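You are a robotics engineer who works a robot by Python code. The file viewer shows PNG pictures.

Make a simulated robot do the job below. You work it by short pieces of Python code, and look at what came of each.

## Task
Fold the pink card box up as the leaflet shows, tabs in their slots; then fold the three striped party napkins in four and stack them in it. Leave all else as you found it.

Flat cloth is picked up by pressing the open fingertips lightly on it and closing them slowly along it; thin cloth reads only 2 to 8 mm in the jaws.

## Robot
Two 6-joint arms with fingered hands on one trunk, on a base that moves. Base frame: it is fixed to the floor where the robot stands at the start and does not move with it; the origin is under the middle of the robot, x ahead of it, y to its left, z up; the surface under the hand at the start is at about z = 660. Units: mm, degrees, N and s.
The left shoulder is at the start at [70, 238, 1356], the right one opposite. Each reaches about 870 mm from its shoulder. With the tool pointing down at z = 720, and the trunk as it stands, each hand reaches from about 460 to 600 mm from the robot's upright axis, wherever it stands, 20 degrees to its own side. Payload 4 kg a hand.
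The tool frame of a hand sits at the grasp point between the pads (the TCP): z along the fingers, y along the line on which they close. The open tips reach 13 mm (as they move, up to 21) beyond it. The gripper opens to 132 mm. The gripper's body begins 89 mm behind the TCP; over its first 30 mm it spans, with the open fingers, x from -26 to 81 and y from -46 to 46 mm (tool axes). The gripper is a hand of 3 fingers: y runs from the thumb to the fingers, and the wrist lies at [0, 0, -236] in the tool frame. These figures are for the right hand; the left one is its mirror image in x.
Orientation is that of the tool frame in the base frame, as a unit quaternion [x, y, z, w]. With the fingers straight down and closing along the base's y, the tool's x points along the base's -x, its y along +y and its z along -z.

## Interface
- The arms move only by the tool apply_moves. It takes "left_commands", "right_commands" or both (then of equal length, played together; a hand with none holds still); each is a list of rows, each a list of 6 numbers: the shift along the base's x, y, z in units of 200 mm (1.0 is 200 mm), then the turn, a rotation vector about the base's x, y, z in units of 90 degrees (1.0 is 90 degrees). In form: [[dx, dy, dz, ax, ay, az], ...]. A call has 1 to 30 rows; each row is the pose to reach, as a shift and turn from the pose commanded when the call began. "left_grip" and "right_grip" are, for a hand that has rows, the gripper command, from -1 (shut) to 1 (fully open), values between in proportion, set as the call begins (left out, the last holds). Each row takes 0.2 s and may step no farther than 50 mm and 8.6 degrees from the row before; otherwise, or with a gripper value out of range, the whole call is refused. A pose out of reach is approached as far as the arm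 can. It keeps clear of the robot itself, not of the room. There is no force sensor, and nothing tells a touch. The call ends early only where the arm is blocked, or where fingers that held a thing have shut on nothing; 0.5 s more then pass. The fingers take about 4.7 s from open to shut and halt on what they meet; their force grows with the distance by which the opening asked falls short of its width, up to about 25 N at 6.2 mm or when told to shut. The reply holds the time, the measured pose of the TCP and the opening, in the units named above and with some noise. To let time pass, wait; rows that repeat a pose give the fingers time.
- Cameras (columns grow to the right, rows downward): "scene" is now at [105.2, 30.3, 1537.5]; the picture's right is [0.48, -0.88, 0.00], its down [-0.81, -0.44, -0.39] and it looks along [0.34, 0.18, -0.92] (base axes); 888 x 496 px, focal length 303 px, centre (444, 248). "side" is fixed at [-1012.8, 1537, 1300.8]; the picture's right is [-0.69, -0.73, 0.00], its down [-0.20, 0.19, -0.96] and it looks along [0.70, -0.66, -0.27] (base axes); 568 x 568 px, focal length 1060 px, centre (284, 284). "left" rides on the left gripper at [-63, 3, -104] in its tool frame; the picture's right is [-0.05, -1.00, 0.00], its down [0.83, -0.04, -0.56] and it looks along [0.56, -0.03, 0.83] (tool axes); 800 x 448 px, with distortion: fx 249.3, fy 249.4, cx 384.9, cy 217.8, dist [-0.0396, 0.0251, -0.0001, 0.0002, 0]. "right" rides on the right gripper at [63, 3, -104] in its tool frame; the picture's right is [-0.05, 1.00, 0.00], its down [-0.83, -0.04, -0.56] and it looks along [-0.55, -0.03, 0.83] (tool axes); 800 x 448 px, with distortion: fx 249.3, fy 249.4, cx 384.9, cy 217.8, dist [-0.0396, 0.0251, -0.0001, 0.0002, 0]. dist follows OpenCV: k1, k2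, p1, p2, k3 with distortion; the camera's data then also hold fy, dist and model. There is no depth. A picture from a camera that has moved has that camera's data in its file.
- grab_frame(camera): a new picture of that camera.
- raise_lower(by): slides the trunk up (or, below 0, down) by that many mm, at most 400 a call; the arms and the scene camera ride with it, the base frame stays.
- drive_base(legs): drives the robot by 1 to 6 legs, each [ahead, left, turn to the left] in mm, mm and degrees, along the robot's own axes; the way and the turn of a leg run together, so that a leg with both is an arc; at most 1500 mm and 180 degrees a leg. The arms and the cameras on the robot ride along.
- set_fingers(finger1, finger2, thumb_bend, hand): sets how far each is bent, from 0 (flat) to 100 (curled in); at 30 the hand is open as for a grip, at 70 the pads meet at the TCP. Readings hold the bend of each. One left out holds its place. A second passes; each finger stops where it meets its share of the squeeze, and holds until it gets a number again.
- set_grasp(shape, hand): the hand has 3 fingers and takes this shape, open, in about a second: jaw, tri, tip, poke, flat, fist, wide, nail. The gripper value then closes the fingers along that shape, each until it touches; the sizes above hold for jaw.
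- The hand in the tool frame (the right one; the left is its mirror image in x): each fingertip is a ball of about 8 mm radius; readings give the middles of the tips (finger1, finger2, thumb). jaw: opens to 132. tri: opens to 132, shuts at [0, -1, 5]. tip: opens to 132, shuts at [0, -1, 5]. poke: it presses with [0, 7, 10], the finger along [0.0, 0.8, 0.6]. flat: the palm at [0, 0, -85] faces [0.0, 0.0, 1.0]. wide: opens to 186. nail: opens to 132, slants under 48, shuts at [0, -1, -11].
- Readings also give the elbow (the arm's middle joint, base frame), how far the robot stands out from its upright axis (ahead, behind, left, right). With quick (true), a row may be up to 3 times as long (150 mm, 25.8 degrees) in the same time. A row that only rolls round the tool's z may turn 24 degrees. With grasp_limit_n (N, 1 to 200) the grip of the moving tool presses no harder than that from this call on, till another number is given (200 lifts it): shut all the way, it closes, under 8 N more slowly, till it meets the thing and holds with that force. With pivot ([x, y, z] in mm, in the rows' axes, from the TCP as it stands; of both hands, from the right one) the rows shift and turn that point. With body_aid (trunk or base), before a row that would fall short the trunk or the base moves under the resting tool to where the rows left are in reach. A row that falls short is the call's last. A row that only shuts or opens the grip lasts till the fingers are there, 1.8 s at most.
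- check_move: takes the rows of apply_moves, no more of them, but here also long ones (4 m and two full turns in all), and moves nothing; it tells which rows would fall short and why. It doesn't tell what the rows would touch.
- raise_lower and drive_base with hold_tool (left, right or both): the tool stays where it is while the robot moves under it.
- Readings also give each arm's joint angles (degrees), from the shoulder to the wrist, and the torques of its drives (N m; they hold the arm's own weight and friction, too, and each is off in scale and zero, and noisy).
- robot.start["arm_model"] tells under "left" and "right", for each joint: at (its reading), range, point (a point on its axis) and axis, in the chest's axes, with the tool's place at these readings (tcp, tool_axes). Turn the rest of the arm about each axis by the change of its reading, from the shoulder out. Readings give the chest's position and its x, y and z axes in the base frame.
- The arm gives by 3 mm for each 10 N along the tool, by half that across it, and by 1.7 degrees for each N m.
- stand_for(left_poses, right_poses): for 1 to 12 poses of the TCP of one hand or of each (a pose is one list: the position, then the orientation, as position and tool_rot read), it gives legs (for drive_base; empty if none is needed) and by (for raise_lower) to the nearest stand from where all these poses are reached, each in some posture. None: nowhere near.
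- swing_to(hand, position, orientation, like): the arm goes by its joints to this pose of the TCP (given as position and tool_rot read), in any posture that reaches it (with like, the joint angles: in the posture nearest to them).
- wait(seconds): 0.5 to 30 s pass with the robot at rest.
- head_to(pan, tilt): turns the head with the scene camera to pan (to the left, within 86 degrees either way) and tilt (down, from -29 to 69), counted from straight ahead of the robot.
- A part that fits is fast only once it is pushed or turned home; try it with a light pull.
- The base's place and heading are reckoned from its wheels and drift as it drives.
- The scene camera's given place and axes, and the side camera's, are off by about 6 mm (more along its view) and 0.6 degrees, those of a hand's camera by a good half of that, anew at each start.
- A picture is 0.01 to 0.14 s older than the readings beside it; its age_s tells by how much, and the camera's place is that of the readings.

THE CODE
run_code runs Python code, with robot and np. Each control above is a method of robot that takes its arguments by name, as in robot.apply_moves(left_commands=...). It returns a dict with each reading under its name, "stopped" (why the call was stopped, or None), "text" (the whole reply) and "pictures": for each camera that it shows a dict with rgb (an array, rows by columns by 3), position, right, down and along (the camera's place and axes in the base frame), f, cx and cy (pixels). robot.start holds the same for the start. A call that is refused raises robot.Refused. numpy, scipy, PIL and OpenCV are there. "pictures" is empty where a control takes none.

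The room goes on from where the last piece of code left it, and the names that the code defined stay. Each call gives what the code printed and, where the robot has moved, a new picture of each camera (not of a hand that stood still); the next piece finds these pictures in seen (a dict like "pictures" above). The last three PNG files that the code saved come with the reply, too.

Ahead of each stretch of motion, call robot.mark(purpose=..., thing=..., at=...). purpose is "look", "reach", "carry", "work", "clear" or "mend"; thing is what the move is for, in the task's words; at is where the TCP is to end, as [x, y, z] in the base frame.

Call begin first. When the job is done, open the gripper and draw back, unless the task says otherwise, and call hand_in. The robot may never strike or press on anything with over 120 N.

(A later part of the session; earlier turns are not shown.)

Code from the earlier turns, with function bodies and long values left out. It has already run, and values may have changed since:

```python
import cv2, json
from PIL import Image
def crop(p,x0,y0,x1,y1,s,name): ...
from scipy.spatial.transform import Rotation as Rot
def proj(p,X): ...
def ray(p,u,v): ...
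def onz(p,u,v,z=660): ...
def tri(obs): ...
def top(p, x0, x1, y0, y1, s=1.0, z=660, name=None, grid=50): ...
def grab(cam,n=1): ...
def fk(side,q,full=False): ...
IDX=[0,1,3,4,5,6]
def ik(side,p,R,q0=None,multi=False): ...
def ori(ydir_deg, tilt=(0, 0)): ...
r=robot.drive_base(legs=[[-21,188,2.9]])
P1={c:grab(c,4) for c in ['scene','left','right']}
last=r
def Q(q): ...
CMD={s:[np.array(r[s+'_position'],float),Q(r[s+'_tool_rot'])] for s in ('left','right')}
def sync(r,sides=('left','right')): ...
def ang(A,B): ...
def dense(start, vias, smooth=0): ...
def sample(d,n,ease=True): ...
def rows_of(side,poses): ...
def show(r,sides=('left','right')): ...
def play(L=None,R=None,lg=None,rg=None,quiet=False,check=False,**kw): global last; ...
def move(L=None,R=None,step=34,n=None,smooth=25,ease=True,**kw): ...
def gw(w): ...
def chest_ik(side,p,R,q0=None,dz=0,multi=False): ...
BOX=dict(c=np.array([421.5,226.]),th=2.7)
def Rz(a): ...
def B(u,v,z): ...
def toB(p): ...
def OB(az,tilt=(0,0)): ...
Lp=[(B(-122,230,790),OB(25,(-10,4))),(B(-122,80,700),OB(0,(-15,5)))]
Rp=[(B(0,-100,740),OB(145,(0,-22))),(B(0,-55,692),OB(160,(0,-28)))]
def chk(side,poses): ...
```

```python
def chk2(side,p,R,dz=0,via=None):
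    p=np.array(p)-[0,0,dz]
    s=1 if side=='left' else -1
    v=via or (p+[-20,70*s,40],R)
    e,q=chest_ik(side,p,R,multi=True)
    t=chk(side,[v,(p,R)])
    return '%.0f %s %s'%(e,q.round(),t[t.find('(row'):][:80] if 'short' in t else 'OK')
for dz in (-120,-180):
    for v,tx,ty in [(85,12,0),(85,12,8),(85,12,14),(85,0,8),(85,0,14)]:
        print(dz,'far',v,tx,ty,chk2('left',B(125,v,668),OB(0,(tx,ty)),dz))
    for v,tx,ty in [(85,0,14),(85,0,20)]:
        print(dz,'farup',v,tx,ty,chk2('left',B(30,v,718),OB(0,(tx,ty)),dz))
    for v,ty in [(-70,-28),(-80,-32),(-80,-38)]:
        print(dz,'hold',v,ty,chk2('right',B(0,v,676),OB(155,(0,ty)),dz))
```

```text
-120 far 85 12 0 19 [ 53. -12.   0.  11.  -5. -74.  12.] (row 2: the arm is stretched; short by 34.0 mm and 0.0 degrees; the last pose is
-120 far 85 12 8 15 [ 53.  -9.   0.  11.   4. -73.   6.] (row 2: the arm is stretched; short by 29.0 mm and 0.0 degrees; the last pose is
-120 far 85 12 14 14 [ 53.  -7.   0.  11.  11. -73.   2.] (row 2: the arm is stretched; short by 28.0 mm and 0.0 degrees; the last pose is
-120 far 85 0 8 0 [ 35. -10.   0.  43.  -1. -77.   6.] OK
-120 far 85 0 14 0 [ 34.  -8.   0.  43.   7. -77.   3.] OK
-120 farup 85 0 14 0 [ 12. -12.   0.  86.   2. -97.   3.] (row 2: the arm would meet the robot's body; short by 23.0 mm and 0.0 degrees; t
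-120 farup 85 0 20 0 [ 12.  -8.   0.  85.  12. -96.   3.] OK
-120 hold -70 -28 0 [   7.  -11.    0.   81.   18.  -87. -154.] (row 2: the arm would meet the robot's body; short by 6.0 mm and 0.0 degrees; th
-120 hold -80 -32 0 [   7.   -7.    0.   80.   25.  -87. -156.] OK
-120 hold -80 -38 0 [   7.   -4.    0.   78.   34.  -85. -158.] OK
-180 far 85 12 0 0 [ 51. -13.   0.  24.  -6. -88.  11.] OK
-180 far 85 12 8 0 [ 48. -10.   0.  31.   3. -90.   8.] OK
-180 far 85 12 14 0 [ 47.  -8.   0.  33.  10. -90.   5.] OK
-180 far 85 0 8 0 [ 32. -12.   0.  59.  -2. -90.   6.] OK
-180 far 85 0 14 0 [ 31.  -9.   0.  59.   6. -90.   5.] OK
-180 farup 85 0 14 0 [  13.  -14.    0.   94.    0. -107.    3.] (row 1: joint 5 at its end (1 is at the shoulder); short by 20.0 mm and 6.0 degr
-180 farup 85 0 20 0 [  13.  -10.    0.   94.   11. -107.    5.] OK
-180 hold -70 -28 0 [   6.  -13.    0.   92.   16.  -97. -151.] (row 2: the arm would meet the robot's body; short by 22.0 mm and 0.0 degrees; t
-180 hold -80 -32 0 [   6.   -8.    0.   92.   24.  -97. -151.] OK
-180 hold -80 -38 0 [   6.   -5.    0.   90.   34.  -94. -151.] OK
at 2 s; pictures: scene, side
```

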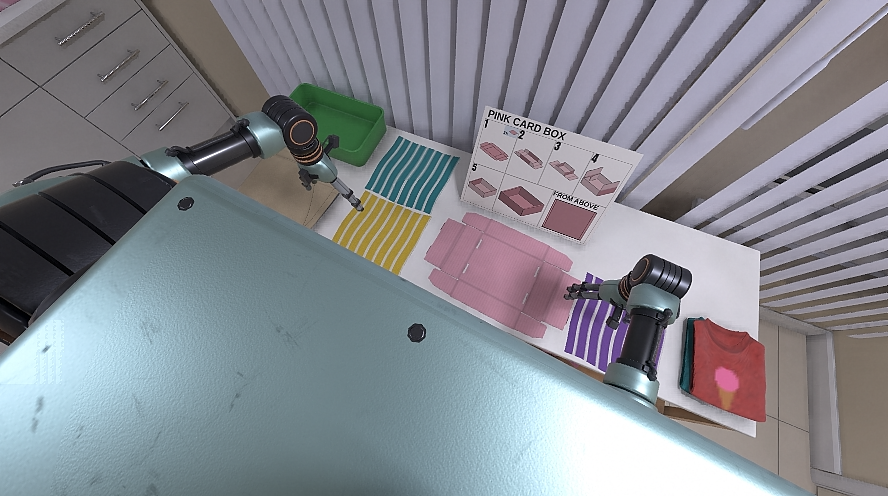

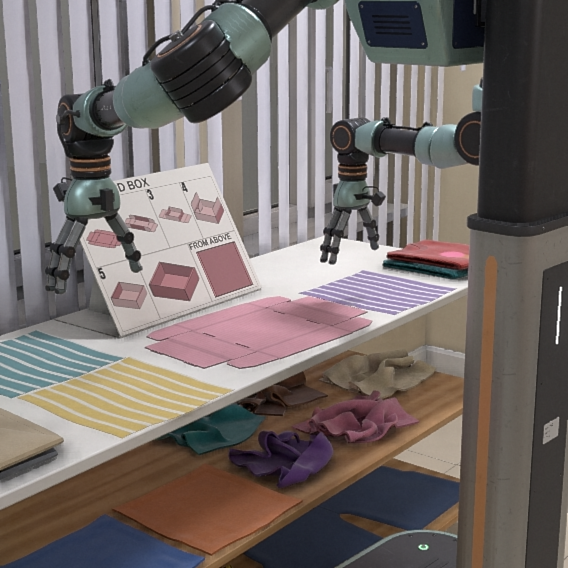

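```python
robot.mark(purpose="reach",thing="pink card box, near long wall",at=list(B(-122,92,695)))
r=robot.set_grasp(shape='nail',hand='left'); print(r['left_fingertips'],r['left_bend'],r['left_width'])
RH=OB(155,(0,-31))
Lp=[(B(-122,230,775),OB(25,(-12,14))),(B(-122,92,695),OB(0,(-15,17)))]
Rp=[(B(0,-115,735),OB(142,(0,-25))),(B(0,-78,693),RH)]
move(L=Lp,R=Rp,check=True,smooth=50,n=20)
r=move(L=Lp,R=Rp,smooth=50,n=20,lg=gw(40),rg=-1)
print(r['left_bend'],r['right_bend'])
```

```text
[[-12.4, 74.0, 4.5], [12.0, 74.1, 5.3], [-0.3, -75.0, 3.8]] [30.0, 30.0, 30.0] 132.0
left hand would fall short: row 20 (row 20: the arm would meet the robot's body; short by 6.0 mm and 1.0 degrees; the last pose is in reach with the trunk moved by 50.0 mm; with body_aid the robot looks for a place from which the rows are in reach)
left fingertips at the last pose, as now bent (base frame): [[367.0, 303.0, 715.0], [367.0, 326.0, 708.0], [224.0, 302.0, 674.0]]
right fingertips at the last pose, as now bent (base frame): [[352.0, 163.0, 700.0], [361.0, 182.0, 711.0], [494.0, 124.0, 673.0]]
left [294.9, 314.5, 700.4] err [-0.4  2.3  5.4] 0.8deg w 40.0 q [-22.3, -9.6, 0.0, 92.9, 11.0, -56.8, -9.0] tq [1.29, -2.89, 0.5, 3.64, 0.21, 0.07, -0.01] tips [[-12.6, 28.7, -10.6], [11.6, 27.8, -10.8], [0.2, -29.2, -12.2]]
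right [425.3, 146.0, 692.5] err [ 0.1 -2.1 -0.5] 0.2deg w 0.0 q [13.4, -5.7, 0.0, 52.1, 27.9, -67.4, -164.9] tq [7.97, -1.87, -0.19, 5.21, 0.43, -0.12, -0.01] tips [[12.3, 4.0, 5.5], [-11.8, 4.2, 4.6], [0.1, -7.8, 4.1]]
chest [-24.6, 185.4, 1355.2] t 8.1
[62.0, 62.0, 45.0] [71.0, 71.0, 70.0]
at 8 s; pictures: scene, right, left, side
```

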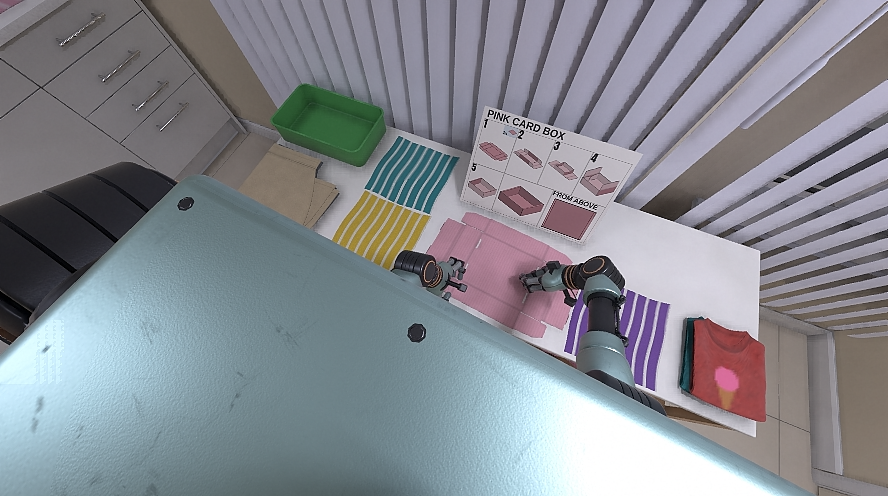

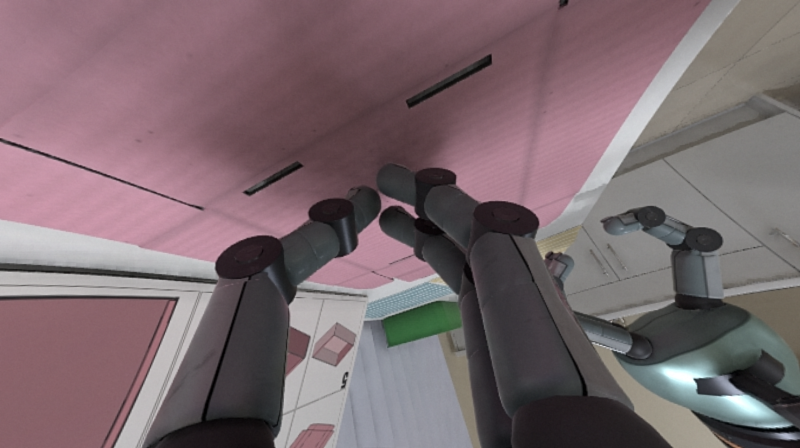

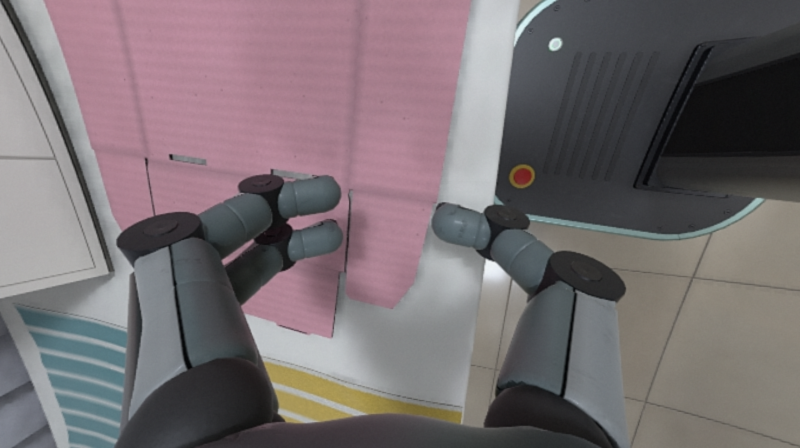

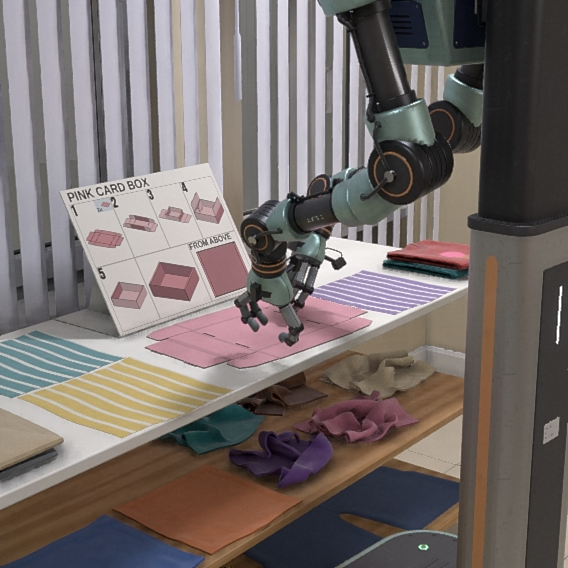

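```python
P2={c:grab(c,6) for c in ['left','right','side']}
crop(P2['left'],230,155,560,280,4.6,'a.png')
crop(P2['right'],580,185,740,275,9,'b.png')
crop(P2['right'],300,150,470,260,8,'c.png')
for s in ('left','right'):
    R=Q(last[s+'_tool_rot']); p=np.array(last[s+'_position'])
    for t in last[s+'_fingertips']:
        X=p+R@np.array(t); print(s,toB(X).round(1),proj(P2['left'],X).round(1),proj(P2['right'],X).round(1))
print(P2['right']['position'],P2['left']['position'])
```

```text
left [-97.6  86.9 721.1] [317.8 192.3] [561.3 259.6]
left [-97.9 110.  714. ] [324.5 238.2] [552.9 257.4]
left [-153.6   96.6  704.2] [449.8 225.4] [613.5 223.2]
right [ -8.8 -85.3 682.9] [ 131.3 -361.2] [393.6 179. ]
right [  1.2 -67.  695. ] [  81.2 -320.8] [395.6 221.8]
right [  7.1 -80.9 687.2] [  77.3 -362.9] [370.9 203.8]
[401.5  43.5 751.8] [271.6 283.2 814.6]
at 8 s; pictures: a.png, b.png, c.png
```

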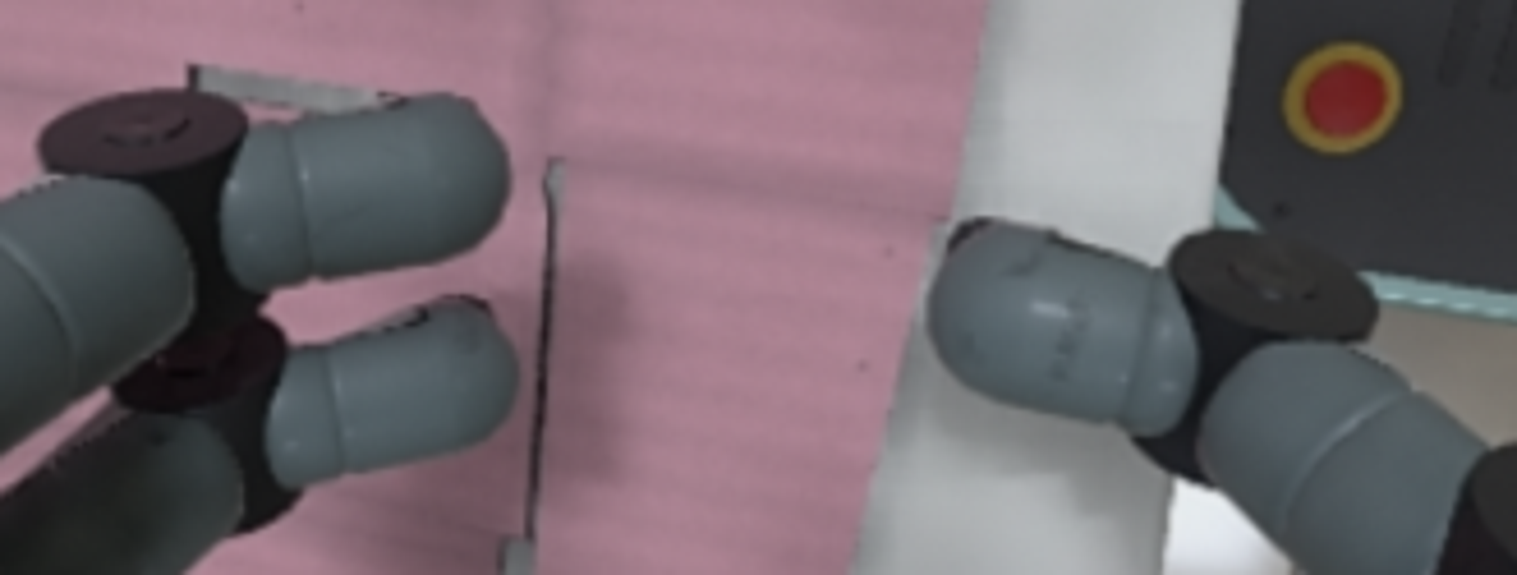

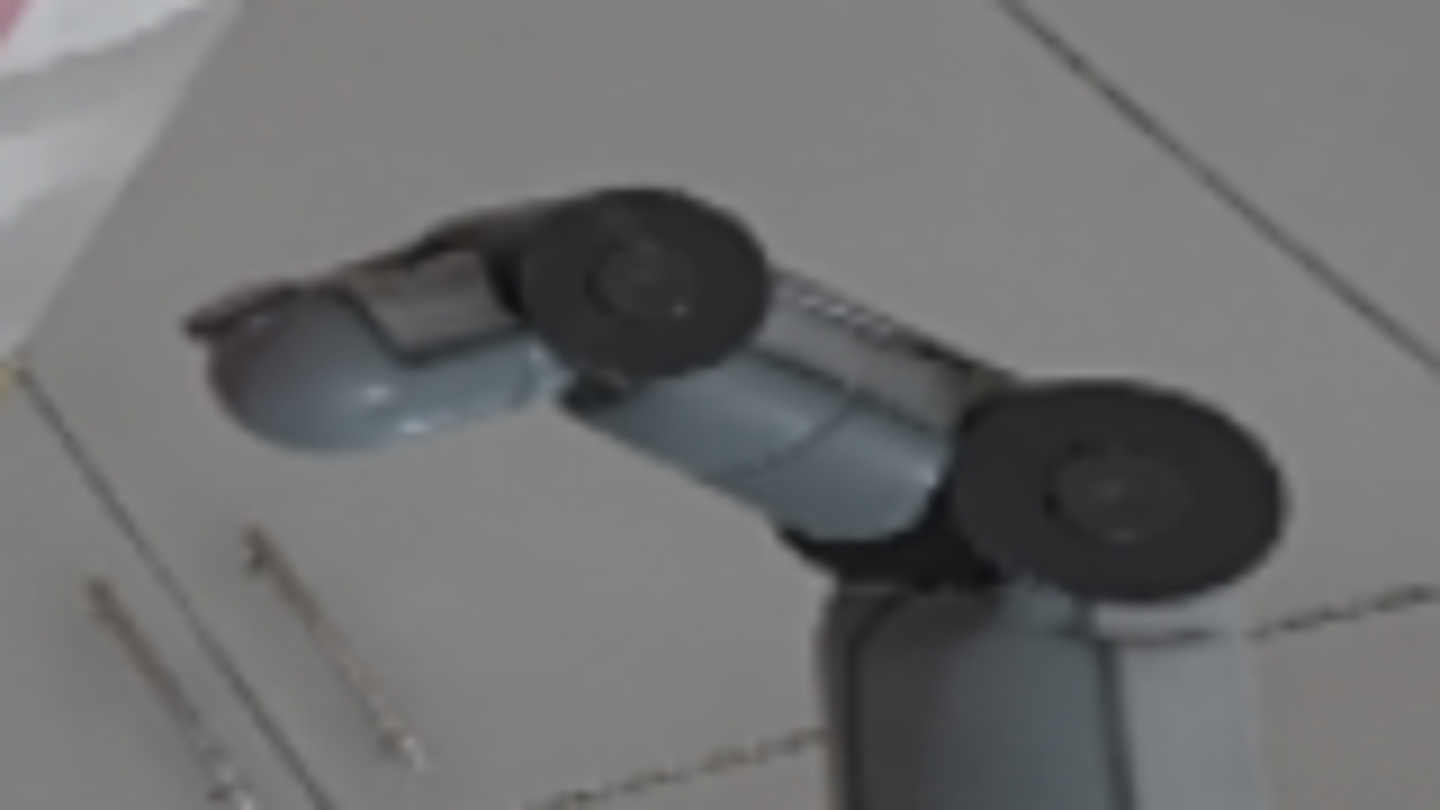

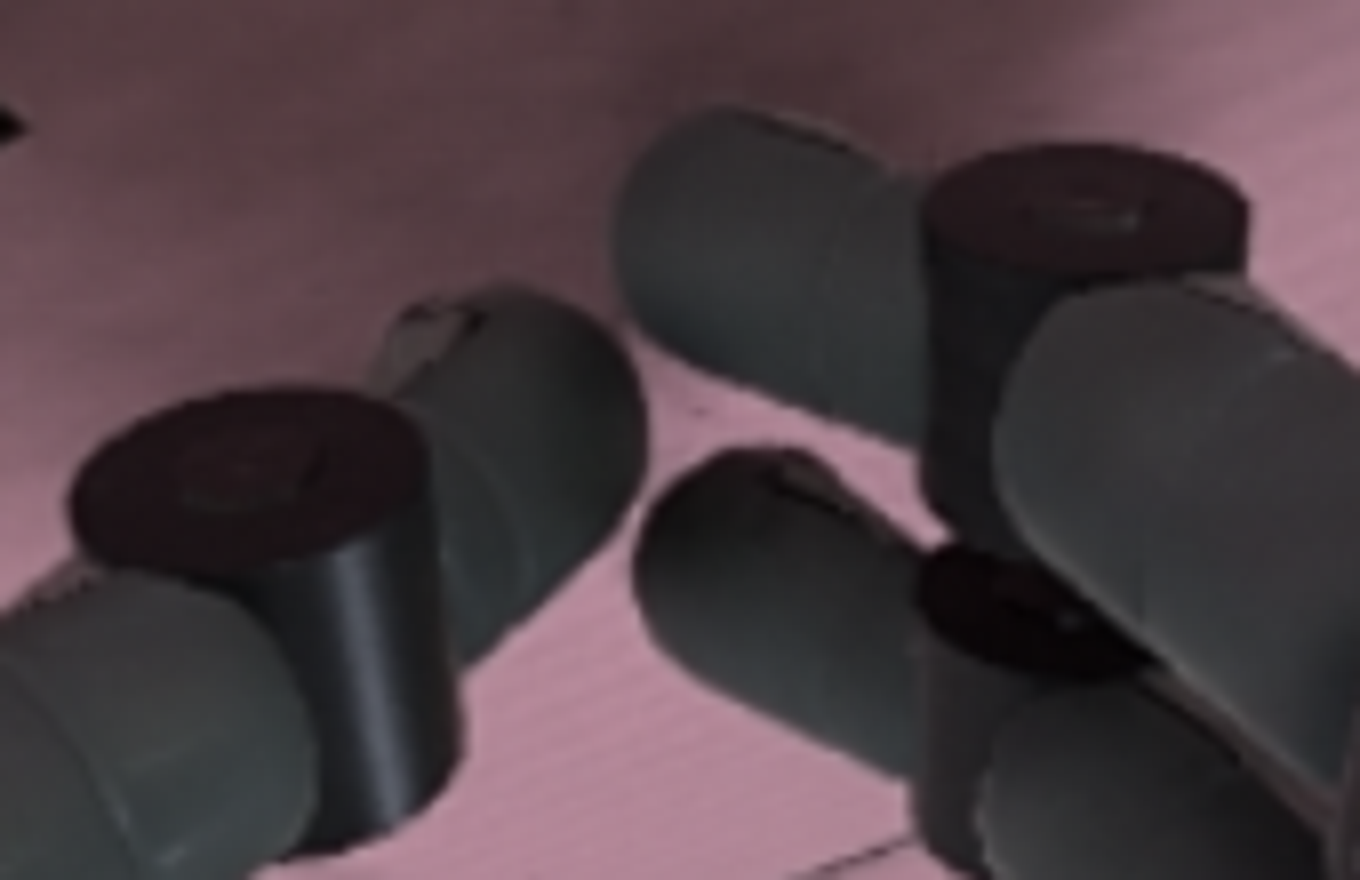

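```python
def toolpose(r,s): return np.array(r[s+'_position']),Q(r[s+'_tool_rot'])
def on_tool_plane(cam,u,v,pose,x):
    p,R=pose; o=R.T@(cam['position']-p); d=R.T@ray(cam,u,v); t=(x-o[0])/d[0]; return o+t*d
pl=toolpose(last,'left')
for nm,(a,b),x in [('nailtip',(188,325),0),('nailroot',(300,280),0),('ball',(305,370),0),('dip',(645,280),-10),('pip',(1120,490),-12),('dipback',(630,188),-10)]:
    print(nm,on_tool_plane(P2['right'],580+a/9-.5,185+b/9-.5,pl,x).round(1))
for nm,(a,b),x in [('thumb dip',(1272,278),-10),('f dip',(143,128),-22),('thumb nail corner',(955,228),-5)]:
    print(nm,on_tool_plane(P2['left'],230+a/4.6-.5,155+b/4.6-.5,pl,x).round(1))
print('own pip',on_tool_plane(P2['left'],591,274,pl,-12).round(1),on_tool_plane(P2['left'],160,231,pl,-24).round(1))
# rectified side view of thumb in tool plane x=0
def toolview(cam,pose,x,y0,y1,z0,z1,s,name):
    p,R=pose; Y,Z=np.meshgrid(np.arange(y0,y1,1/s),np.arange(z0,z1,1/s))
    X=np.stack([np.full_like(Y,x),Y,Z],-1)@R.T+p
    uv=proj(cam,X).astype(np.float32); im=np.ascontiguousarray(cv2.remap(cam['rgb'],uv[...,0],uv[...,1],cv2.INTER_CUBIC))
    for y in range(y0,y1,10): cv2.line(im,(int((y-y0)*s),0),(int((y-y0)*s),im.shape[0]),(255,255,0),1); cv2.putText(im,str(y),(int((y-y0)*s)+2,12),0,0.45,(255,255,0),1)
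    for z in range(z0,z1,10): cv2.line(im,(0,int((z-z0)*s)),(im.shape[1],int((z-z0)*s)),(255,255,0),1); cv2.putText(im,str(z),(2,int((z-z0)*s)-2),0,0.45,(255,255,0),1)
    Image.fromarray(im).save(name)
toolview(P2['right'],pl,0,-90,0,-70,10,12,'a.png')
top(P2['left'],220,420,200,420,5,z=662,name='b.png',grid=20)
top(P2['right'],320,520,40,260,5,z=662,name='c.png',grid=20)
```

```text
nailtip [  0.  -22.9  -4.2]
nailroot [  0.  -33.3  -6.5]
ball [  0.  -27.7 -13.8]
dip [-10.  -49.4 -20.3]
pip [-12.  -60.2 -52.8]
dipback [-10.  -54.3 -13. ]
thumb dip [-10.  -49.5 -17.6]
f dip [-22.   45.7 -22.4]
thumb nail corner [ -5.  -24.3  -2.7]
own pip [-12.  -60.5 -51.9] [-24.   56.3 -54.9]
at 8 s; pictures: a.png, b.png, c.png
```

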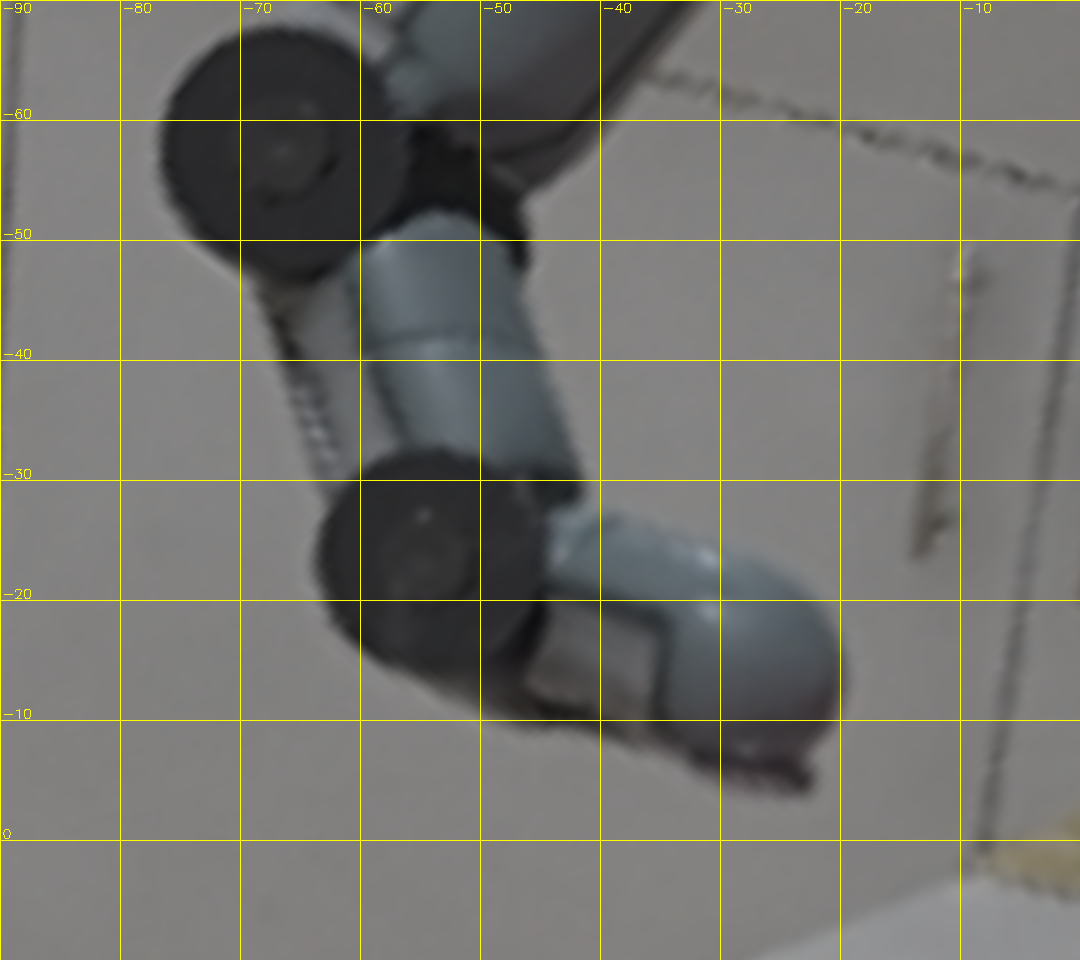

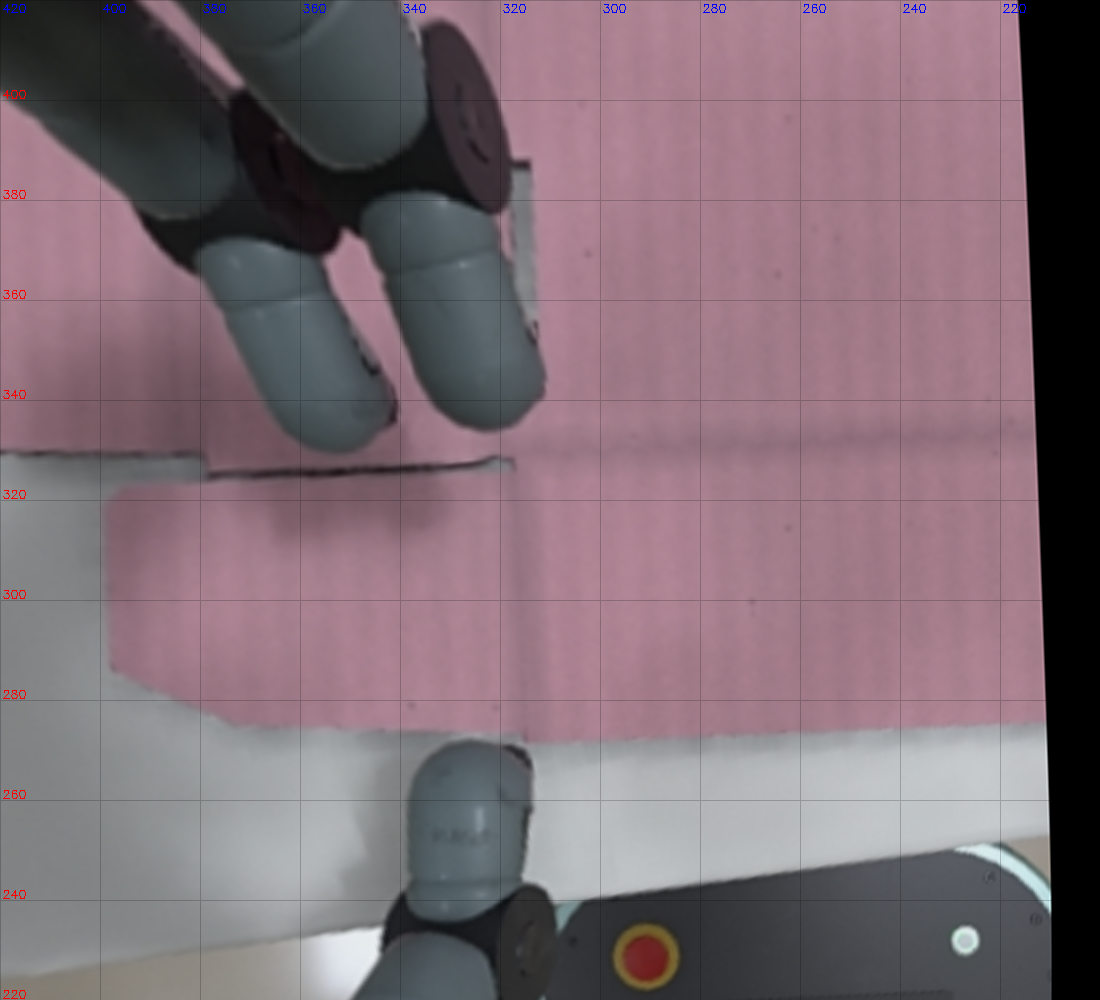

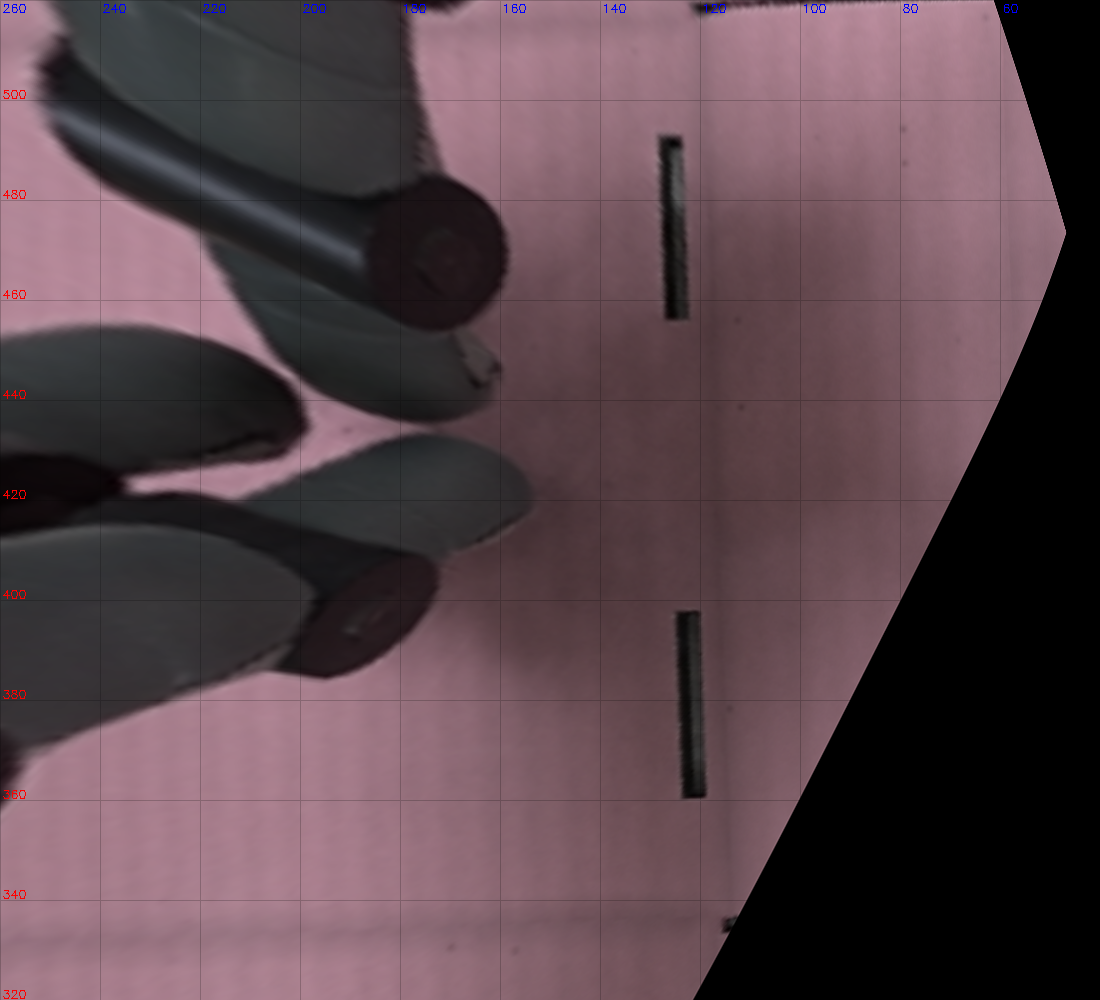

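```python
robot.mark(purpose="reach",thing="pink card box, near long wall",at=list(B(-130,80,672)))
r=robot.set_fingers(finger1=100,finger2=100,hand='left'); last=r
print(r['left_fingertips'],r['left_bend'],r['left_position'])
NT=np.array([0,-23.7,-3.0])   # thumb nail tip in the tool frame
def at_pt(pt,X,R): return (np.array(X)-R@np.array(pt),R)
RN=OB(-30,(3.5,18))
print('leans: fwd dir',(RN@[0,1,0]).round(3),'side',(RN@[1,0,0]).round(3))
tgt=at_pt(NT,B(-156,92,672),RN)
print(chk2('left',*tgt), chk2('left',*at_pt(NT,B(-128,92,705),RN)))
CMD['left']=[CMD['left'][0],CMD['left'][1]]
```

```text
[[-11.7, -8.9, -30.6], [11.8, -7.3, -30.9], [0.2, -29.2, -12.2]] [89.0, 89.0, 42.0] [294.3, 314.9, 699.6]
leans: fwd dir [ 0.891 -0.442  0.102] side [ 0.452  0.841 -0.297]
0 [-10.  -9.   0.  78.   9. -72. -35.] OK 0 [ -7. -10.   0.  82.   9. -79. -33.] OK
at 9 s; pictures: scene, left, side
```

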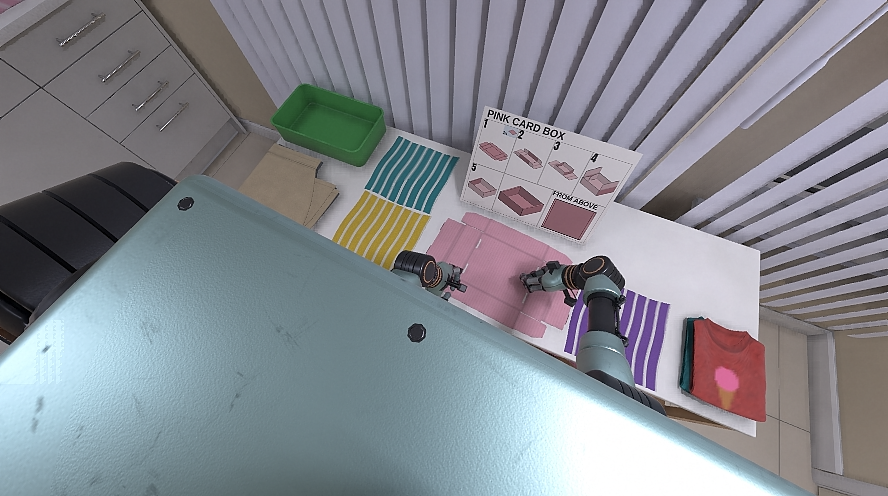

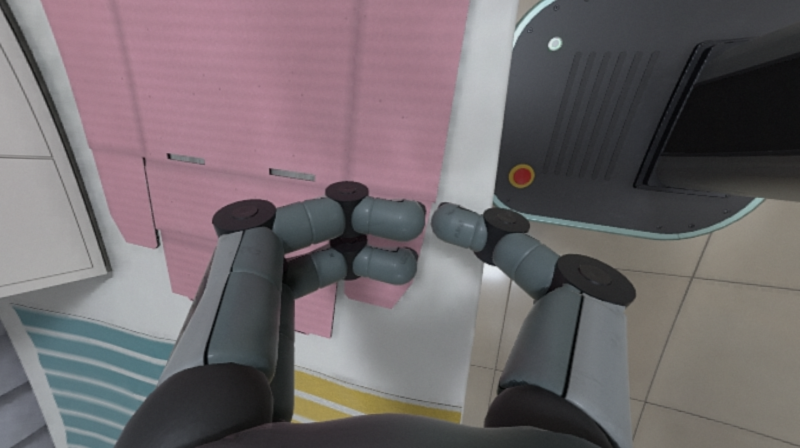

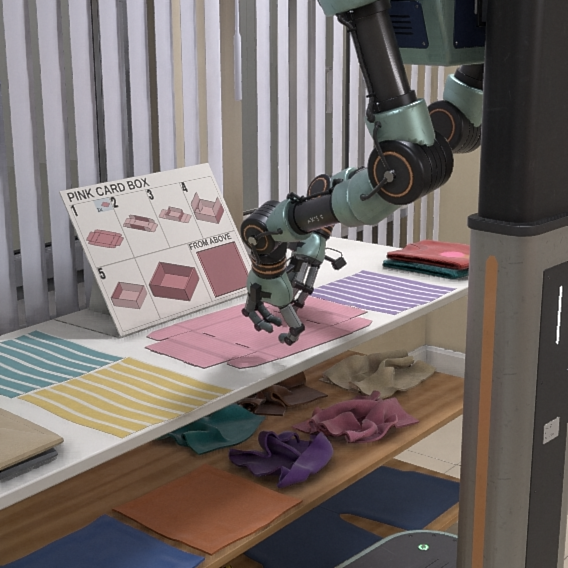

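```python
sync(last,['left'])
RN=OB(-30,(3.5,19))
r=move(L=[at_pt(NT,B(-156,92,672),RN)],R=[(B(0,-78,684),RH)],n=8)
def nailpos(r,pt=NT,s='left'):
    p,R=toolpose(r,s); return toB(p+R@pt).round(1)
print('nail',nailpos(r))
```

```text
left [282.5, 299.4, 672.4] err [0.2 0.3 0.6] 0.2deg w 20.0 q [-10.2, -8.7, 0.0, 78.8, 10.8, -72.5, -35.0] tq [4.37, -2.09, 0.59, 3.6, 0.26, -0.17, 0.03] tips [[-12.2, -21.8, -44.4], [12.4, -22.0, -43.9], [0.2, -29.2, -12.2]]
right [424.9, 145.9, 683.8] err [-0.3 -2.2 -0.2] 0.2deg w 0.0 q [14.5, -5.6, 0.0, 48.8, 28.6, -65.4, -166.1] tq [8.22, -2.32, -0.06, 5.19, 0.42, -0.11, 0.0] tips [[12.0, 1.3, 4.4], [-12.8, 1.8, 4.6], [-0.4, -6.1, 2.8]]
chest [-24.2, 185.4, 1355.2] t 11.6
nail [-155.8   92.2  672.6]
at 12 s; pictures: scene, right, left, side
```

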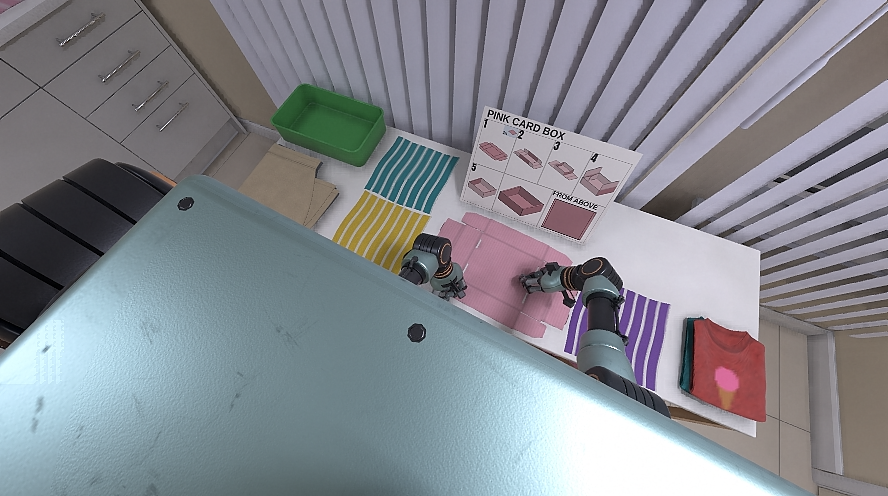

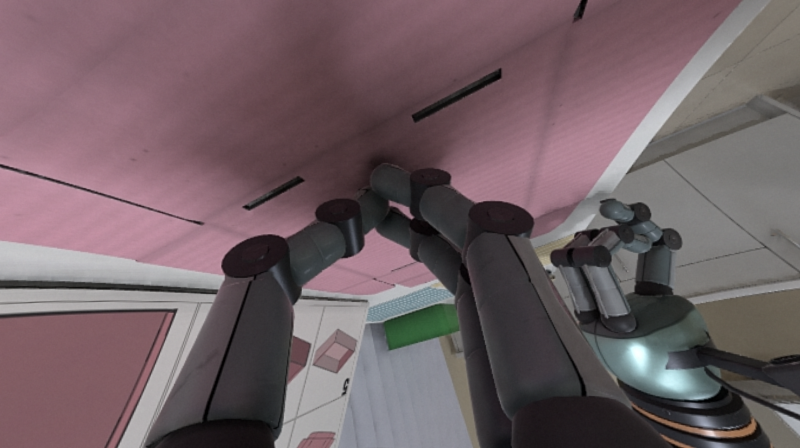

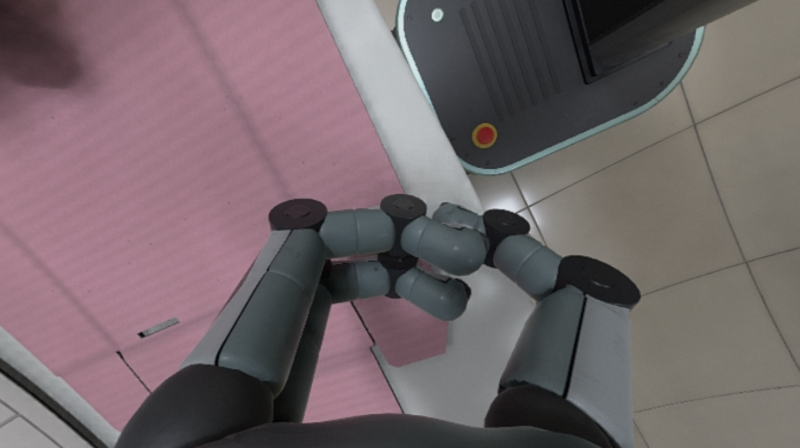

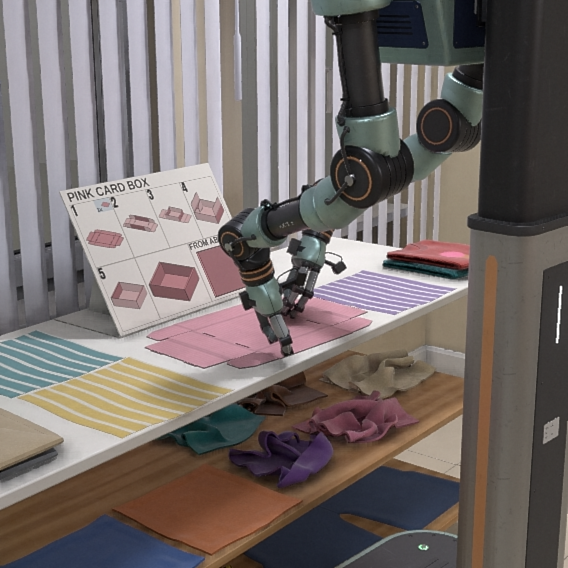

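```python
robot.mark(purpose="work",thing="pink card box, near long wall",at=list(at_pt(NT,B(-154,92,663.5),RN)[0]))
def jac(side,q):
    J=np.zeros((6,7)); p,R=fk(side,q)
    for i in IDX:
        q2=np.array(q,float); q2[i]+=0.1; p2,R2=fk(side,q2)
        J[:3,i]=(p2-p)/1000/np.radians(.1); J[3:,i]=Rot.from_matrix(R2@R.T).as_rotvec()/np.radians(.1)
    return J
def force(side,r,r0):
    J=jac(side,r[side+'_joint angles'])[:3][:,IDX]; d=(np.array(r[side+'_joint torques'])-r0[side+'_joint torques'])[IDX]
    return -np.linalg.lstsq(J.T,d,rcond=None)[0].round(1)   # force on the hand
r0=last
r=move(L=[at_pt(NT,B(-154,92,663.5),RN)],R=[(B(0,-78,678),RH)],n=3)
print('nail',nailpos(r),'FL',force('left',r,r0),'FR',force('right',r,r0))
```

```text
left [284.5, 299.3, 664.2] err [0.2 0.1 0.9] 0.2deg w 20.0 q [-8.8, -8.4, 0.0, 75.7, 11.2, -71.0, -35.1] tq [5.3, -2.07, 0.46, 3.37, 0.26, -0.18, -0.01] tips [[-12.2, -21.8, -44.4], [12.4, -22.0, -43.9], [0.2, -29.2, -12.2]]
right [425.9, 146.4, 682.3] err [ 0.7 -1.7  4.3] 0.3deg w 0.0 q [15.6, -5.5, 0.0, 46.8, 29.0, -64.6, -166.5] tq [6.38, 0.26, -0.13, 2.89, -0.91, 0.77, -0.08] tips [[11.9, 3.4, 4.7], [-12.8, 1.8, 4.6], [-0.4, -6.1, 2.8]]
chest [-26.3, 185.5, 1355.5] t 12.5
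nail [-153.9   92.   664.4] FL [-1.6  0.4  1.9] FR [-3.4  0.6 11.6]
at 12 s; pictures: scene, left, side
```

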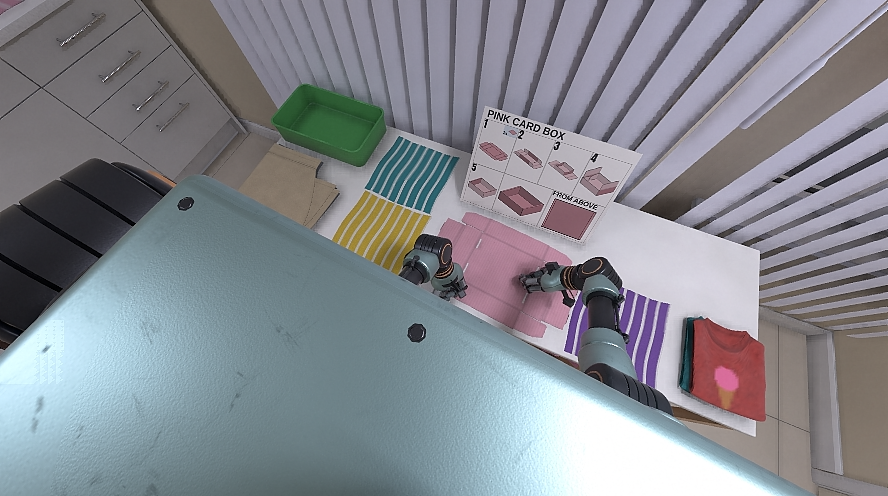

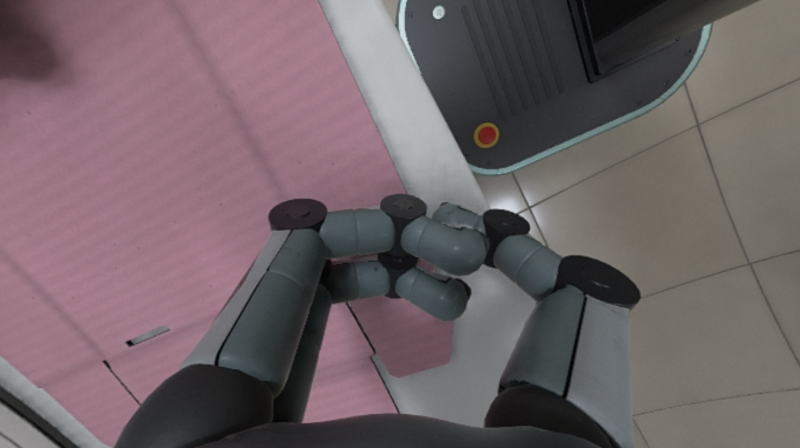

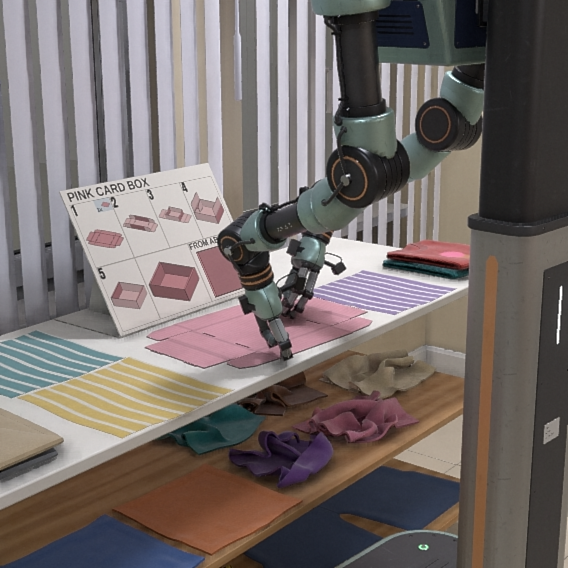

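```python
r0=last
r=move(L=[at_pt(NT,B(-152,92,659.5),RN)],n=2)
print('nail',nailpos(r),'FL',force('left',r,r0))
p=grab('right',4); crop(p,540,150,720,280,7,'a.png')
```

```text
left [285.5, 299.2, 661.5] err [-0.8 -0.1  2.2] 0.3deg w 19.2 q [-8.2, -8.3, 0.0, 74.5, 11.2, -70.6, -34.9] tq [4.77, -2.45, 0.45, 3.36, 0.02, 0.31, -0.06] tips [[-12.2, -21.8, -44.4], [12.4, -22.0, -43.9], [0.4, -28.9, -13.7]]
chest [-26.7, 185.3, 1355.3] t 13.3
nail [-152.9   91.8  661.8] FL [-0.3  0.7  1.7]
at 13 s; pictures: scene, side, a.png
```

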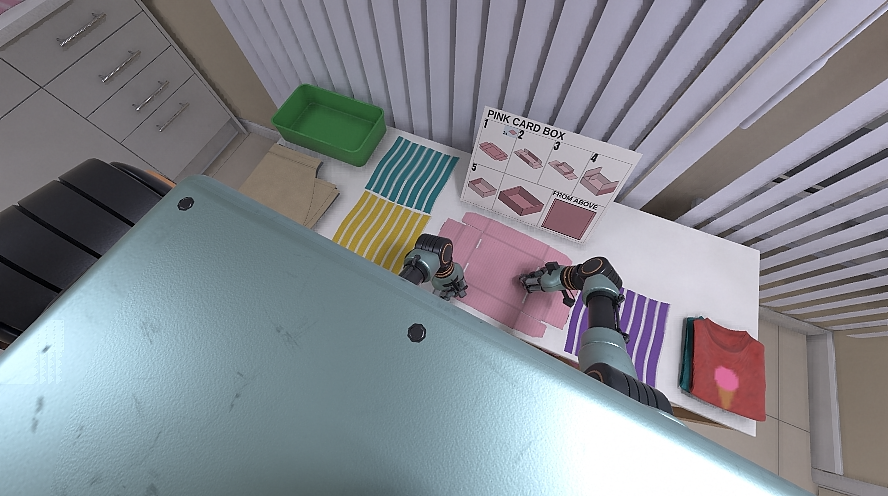

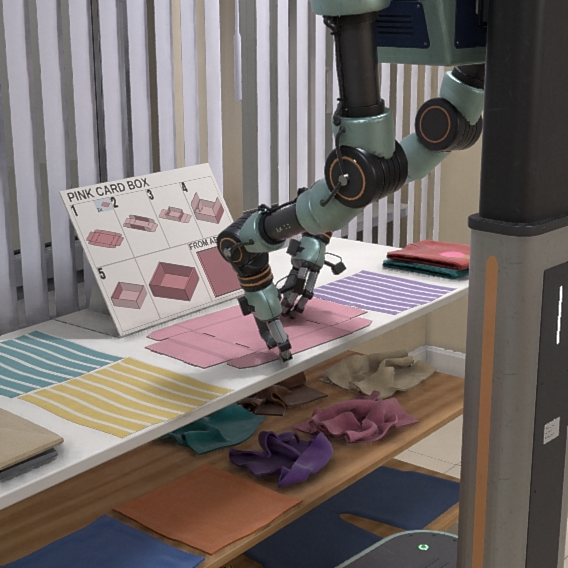

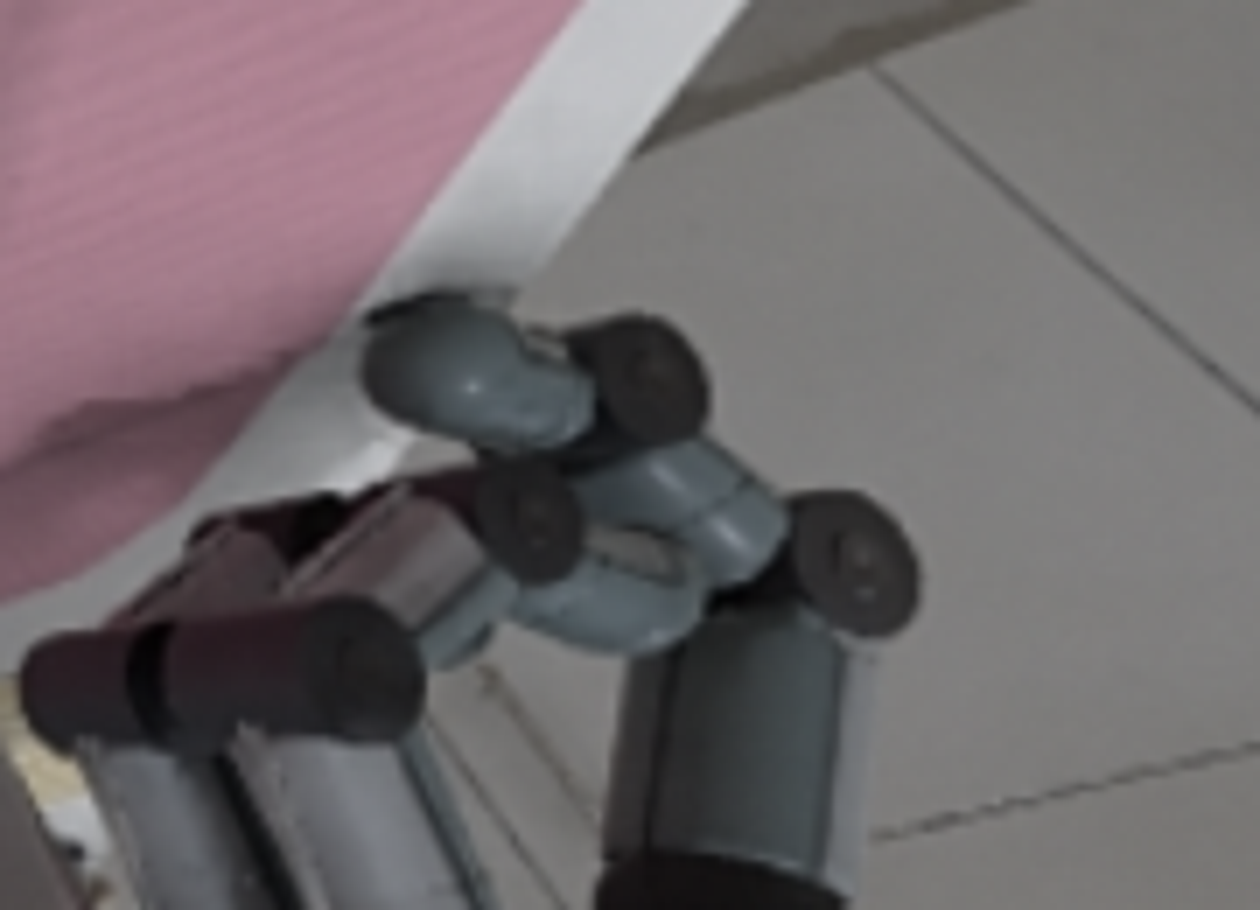

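```python
r0=last
r=move(L=[at_pt(NT,B(-143,92,660.5),RN)],n=4,ease=False)
print('nail',nailpos(r),'FL',force('left',r,r0))
p=grab('right',4); crop(p,540,150,720,280,7,'a.png')
p=grab('left',4); crop(p,340,130,540,330,5,'b.png')
p=grab('side',4); crop(p,200,310,340,380,9,'c.png')
```

```text
left [293.3, 299.2, 662.1] err [-2.  -0.6  1.8] 0.3deg w 19.7 q [-6.8, -8.3, 0.0, 73.3, 11.3, -70.8, -34.7] tq [7.56, -1.65, 0.51, 3.42, -0.05, 0.73, -0.09] tips [[-12.2, -21.8, -44.4], [12.4, -22.0, -43.9], [-0.5, -30.2, -12.2]]
chest [-26.8, 185.3, 1355.3] t 14.6
nail [-145.1   91.5  662.4] FL [-4.7 -0.3  4.2]
at 15 s; pictures: scene, left, side, a.png, b.png, c.png
```

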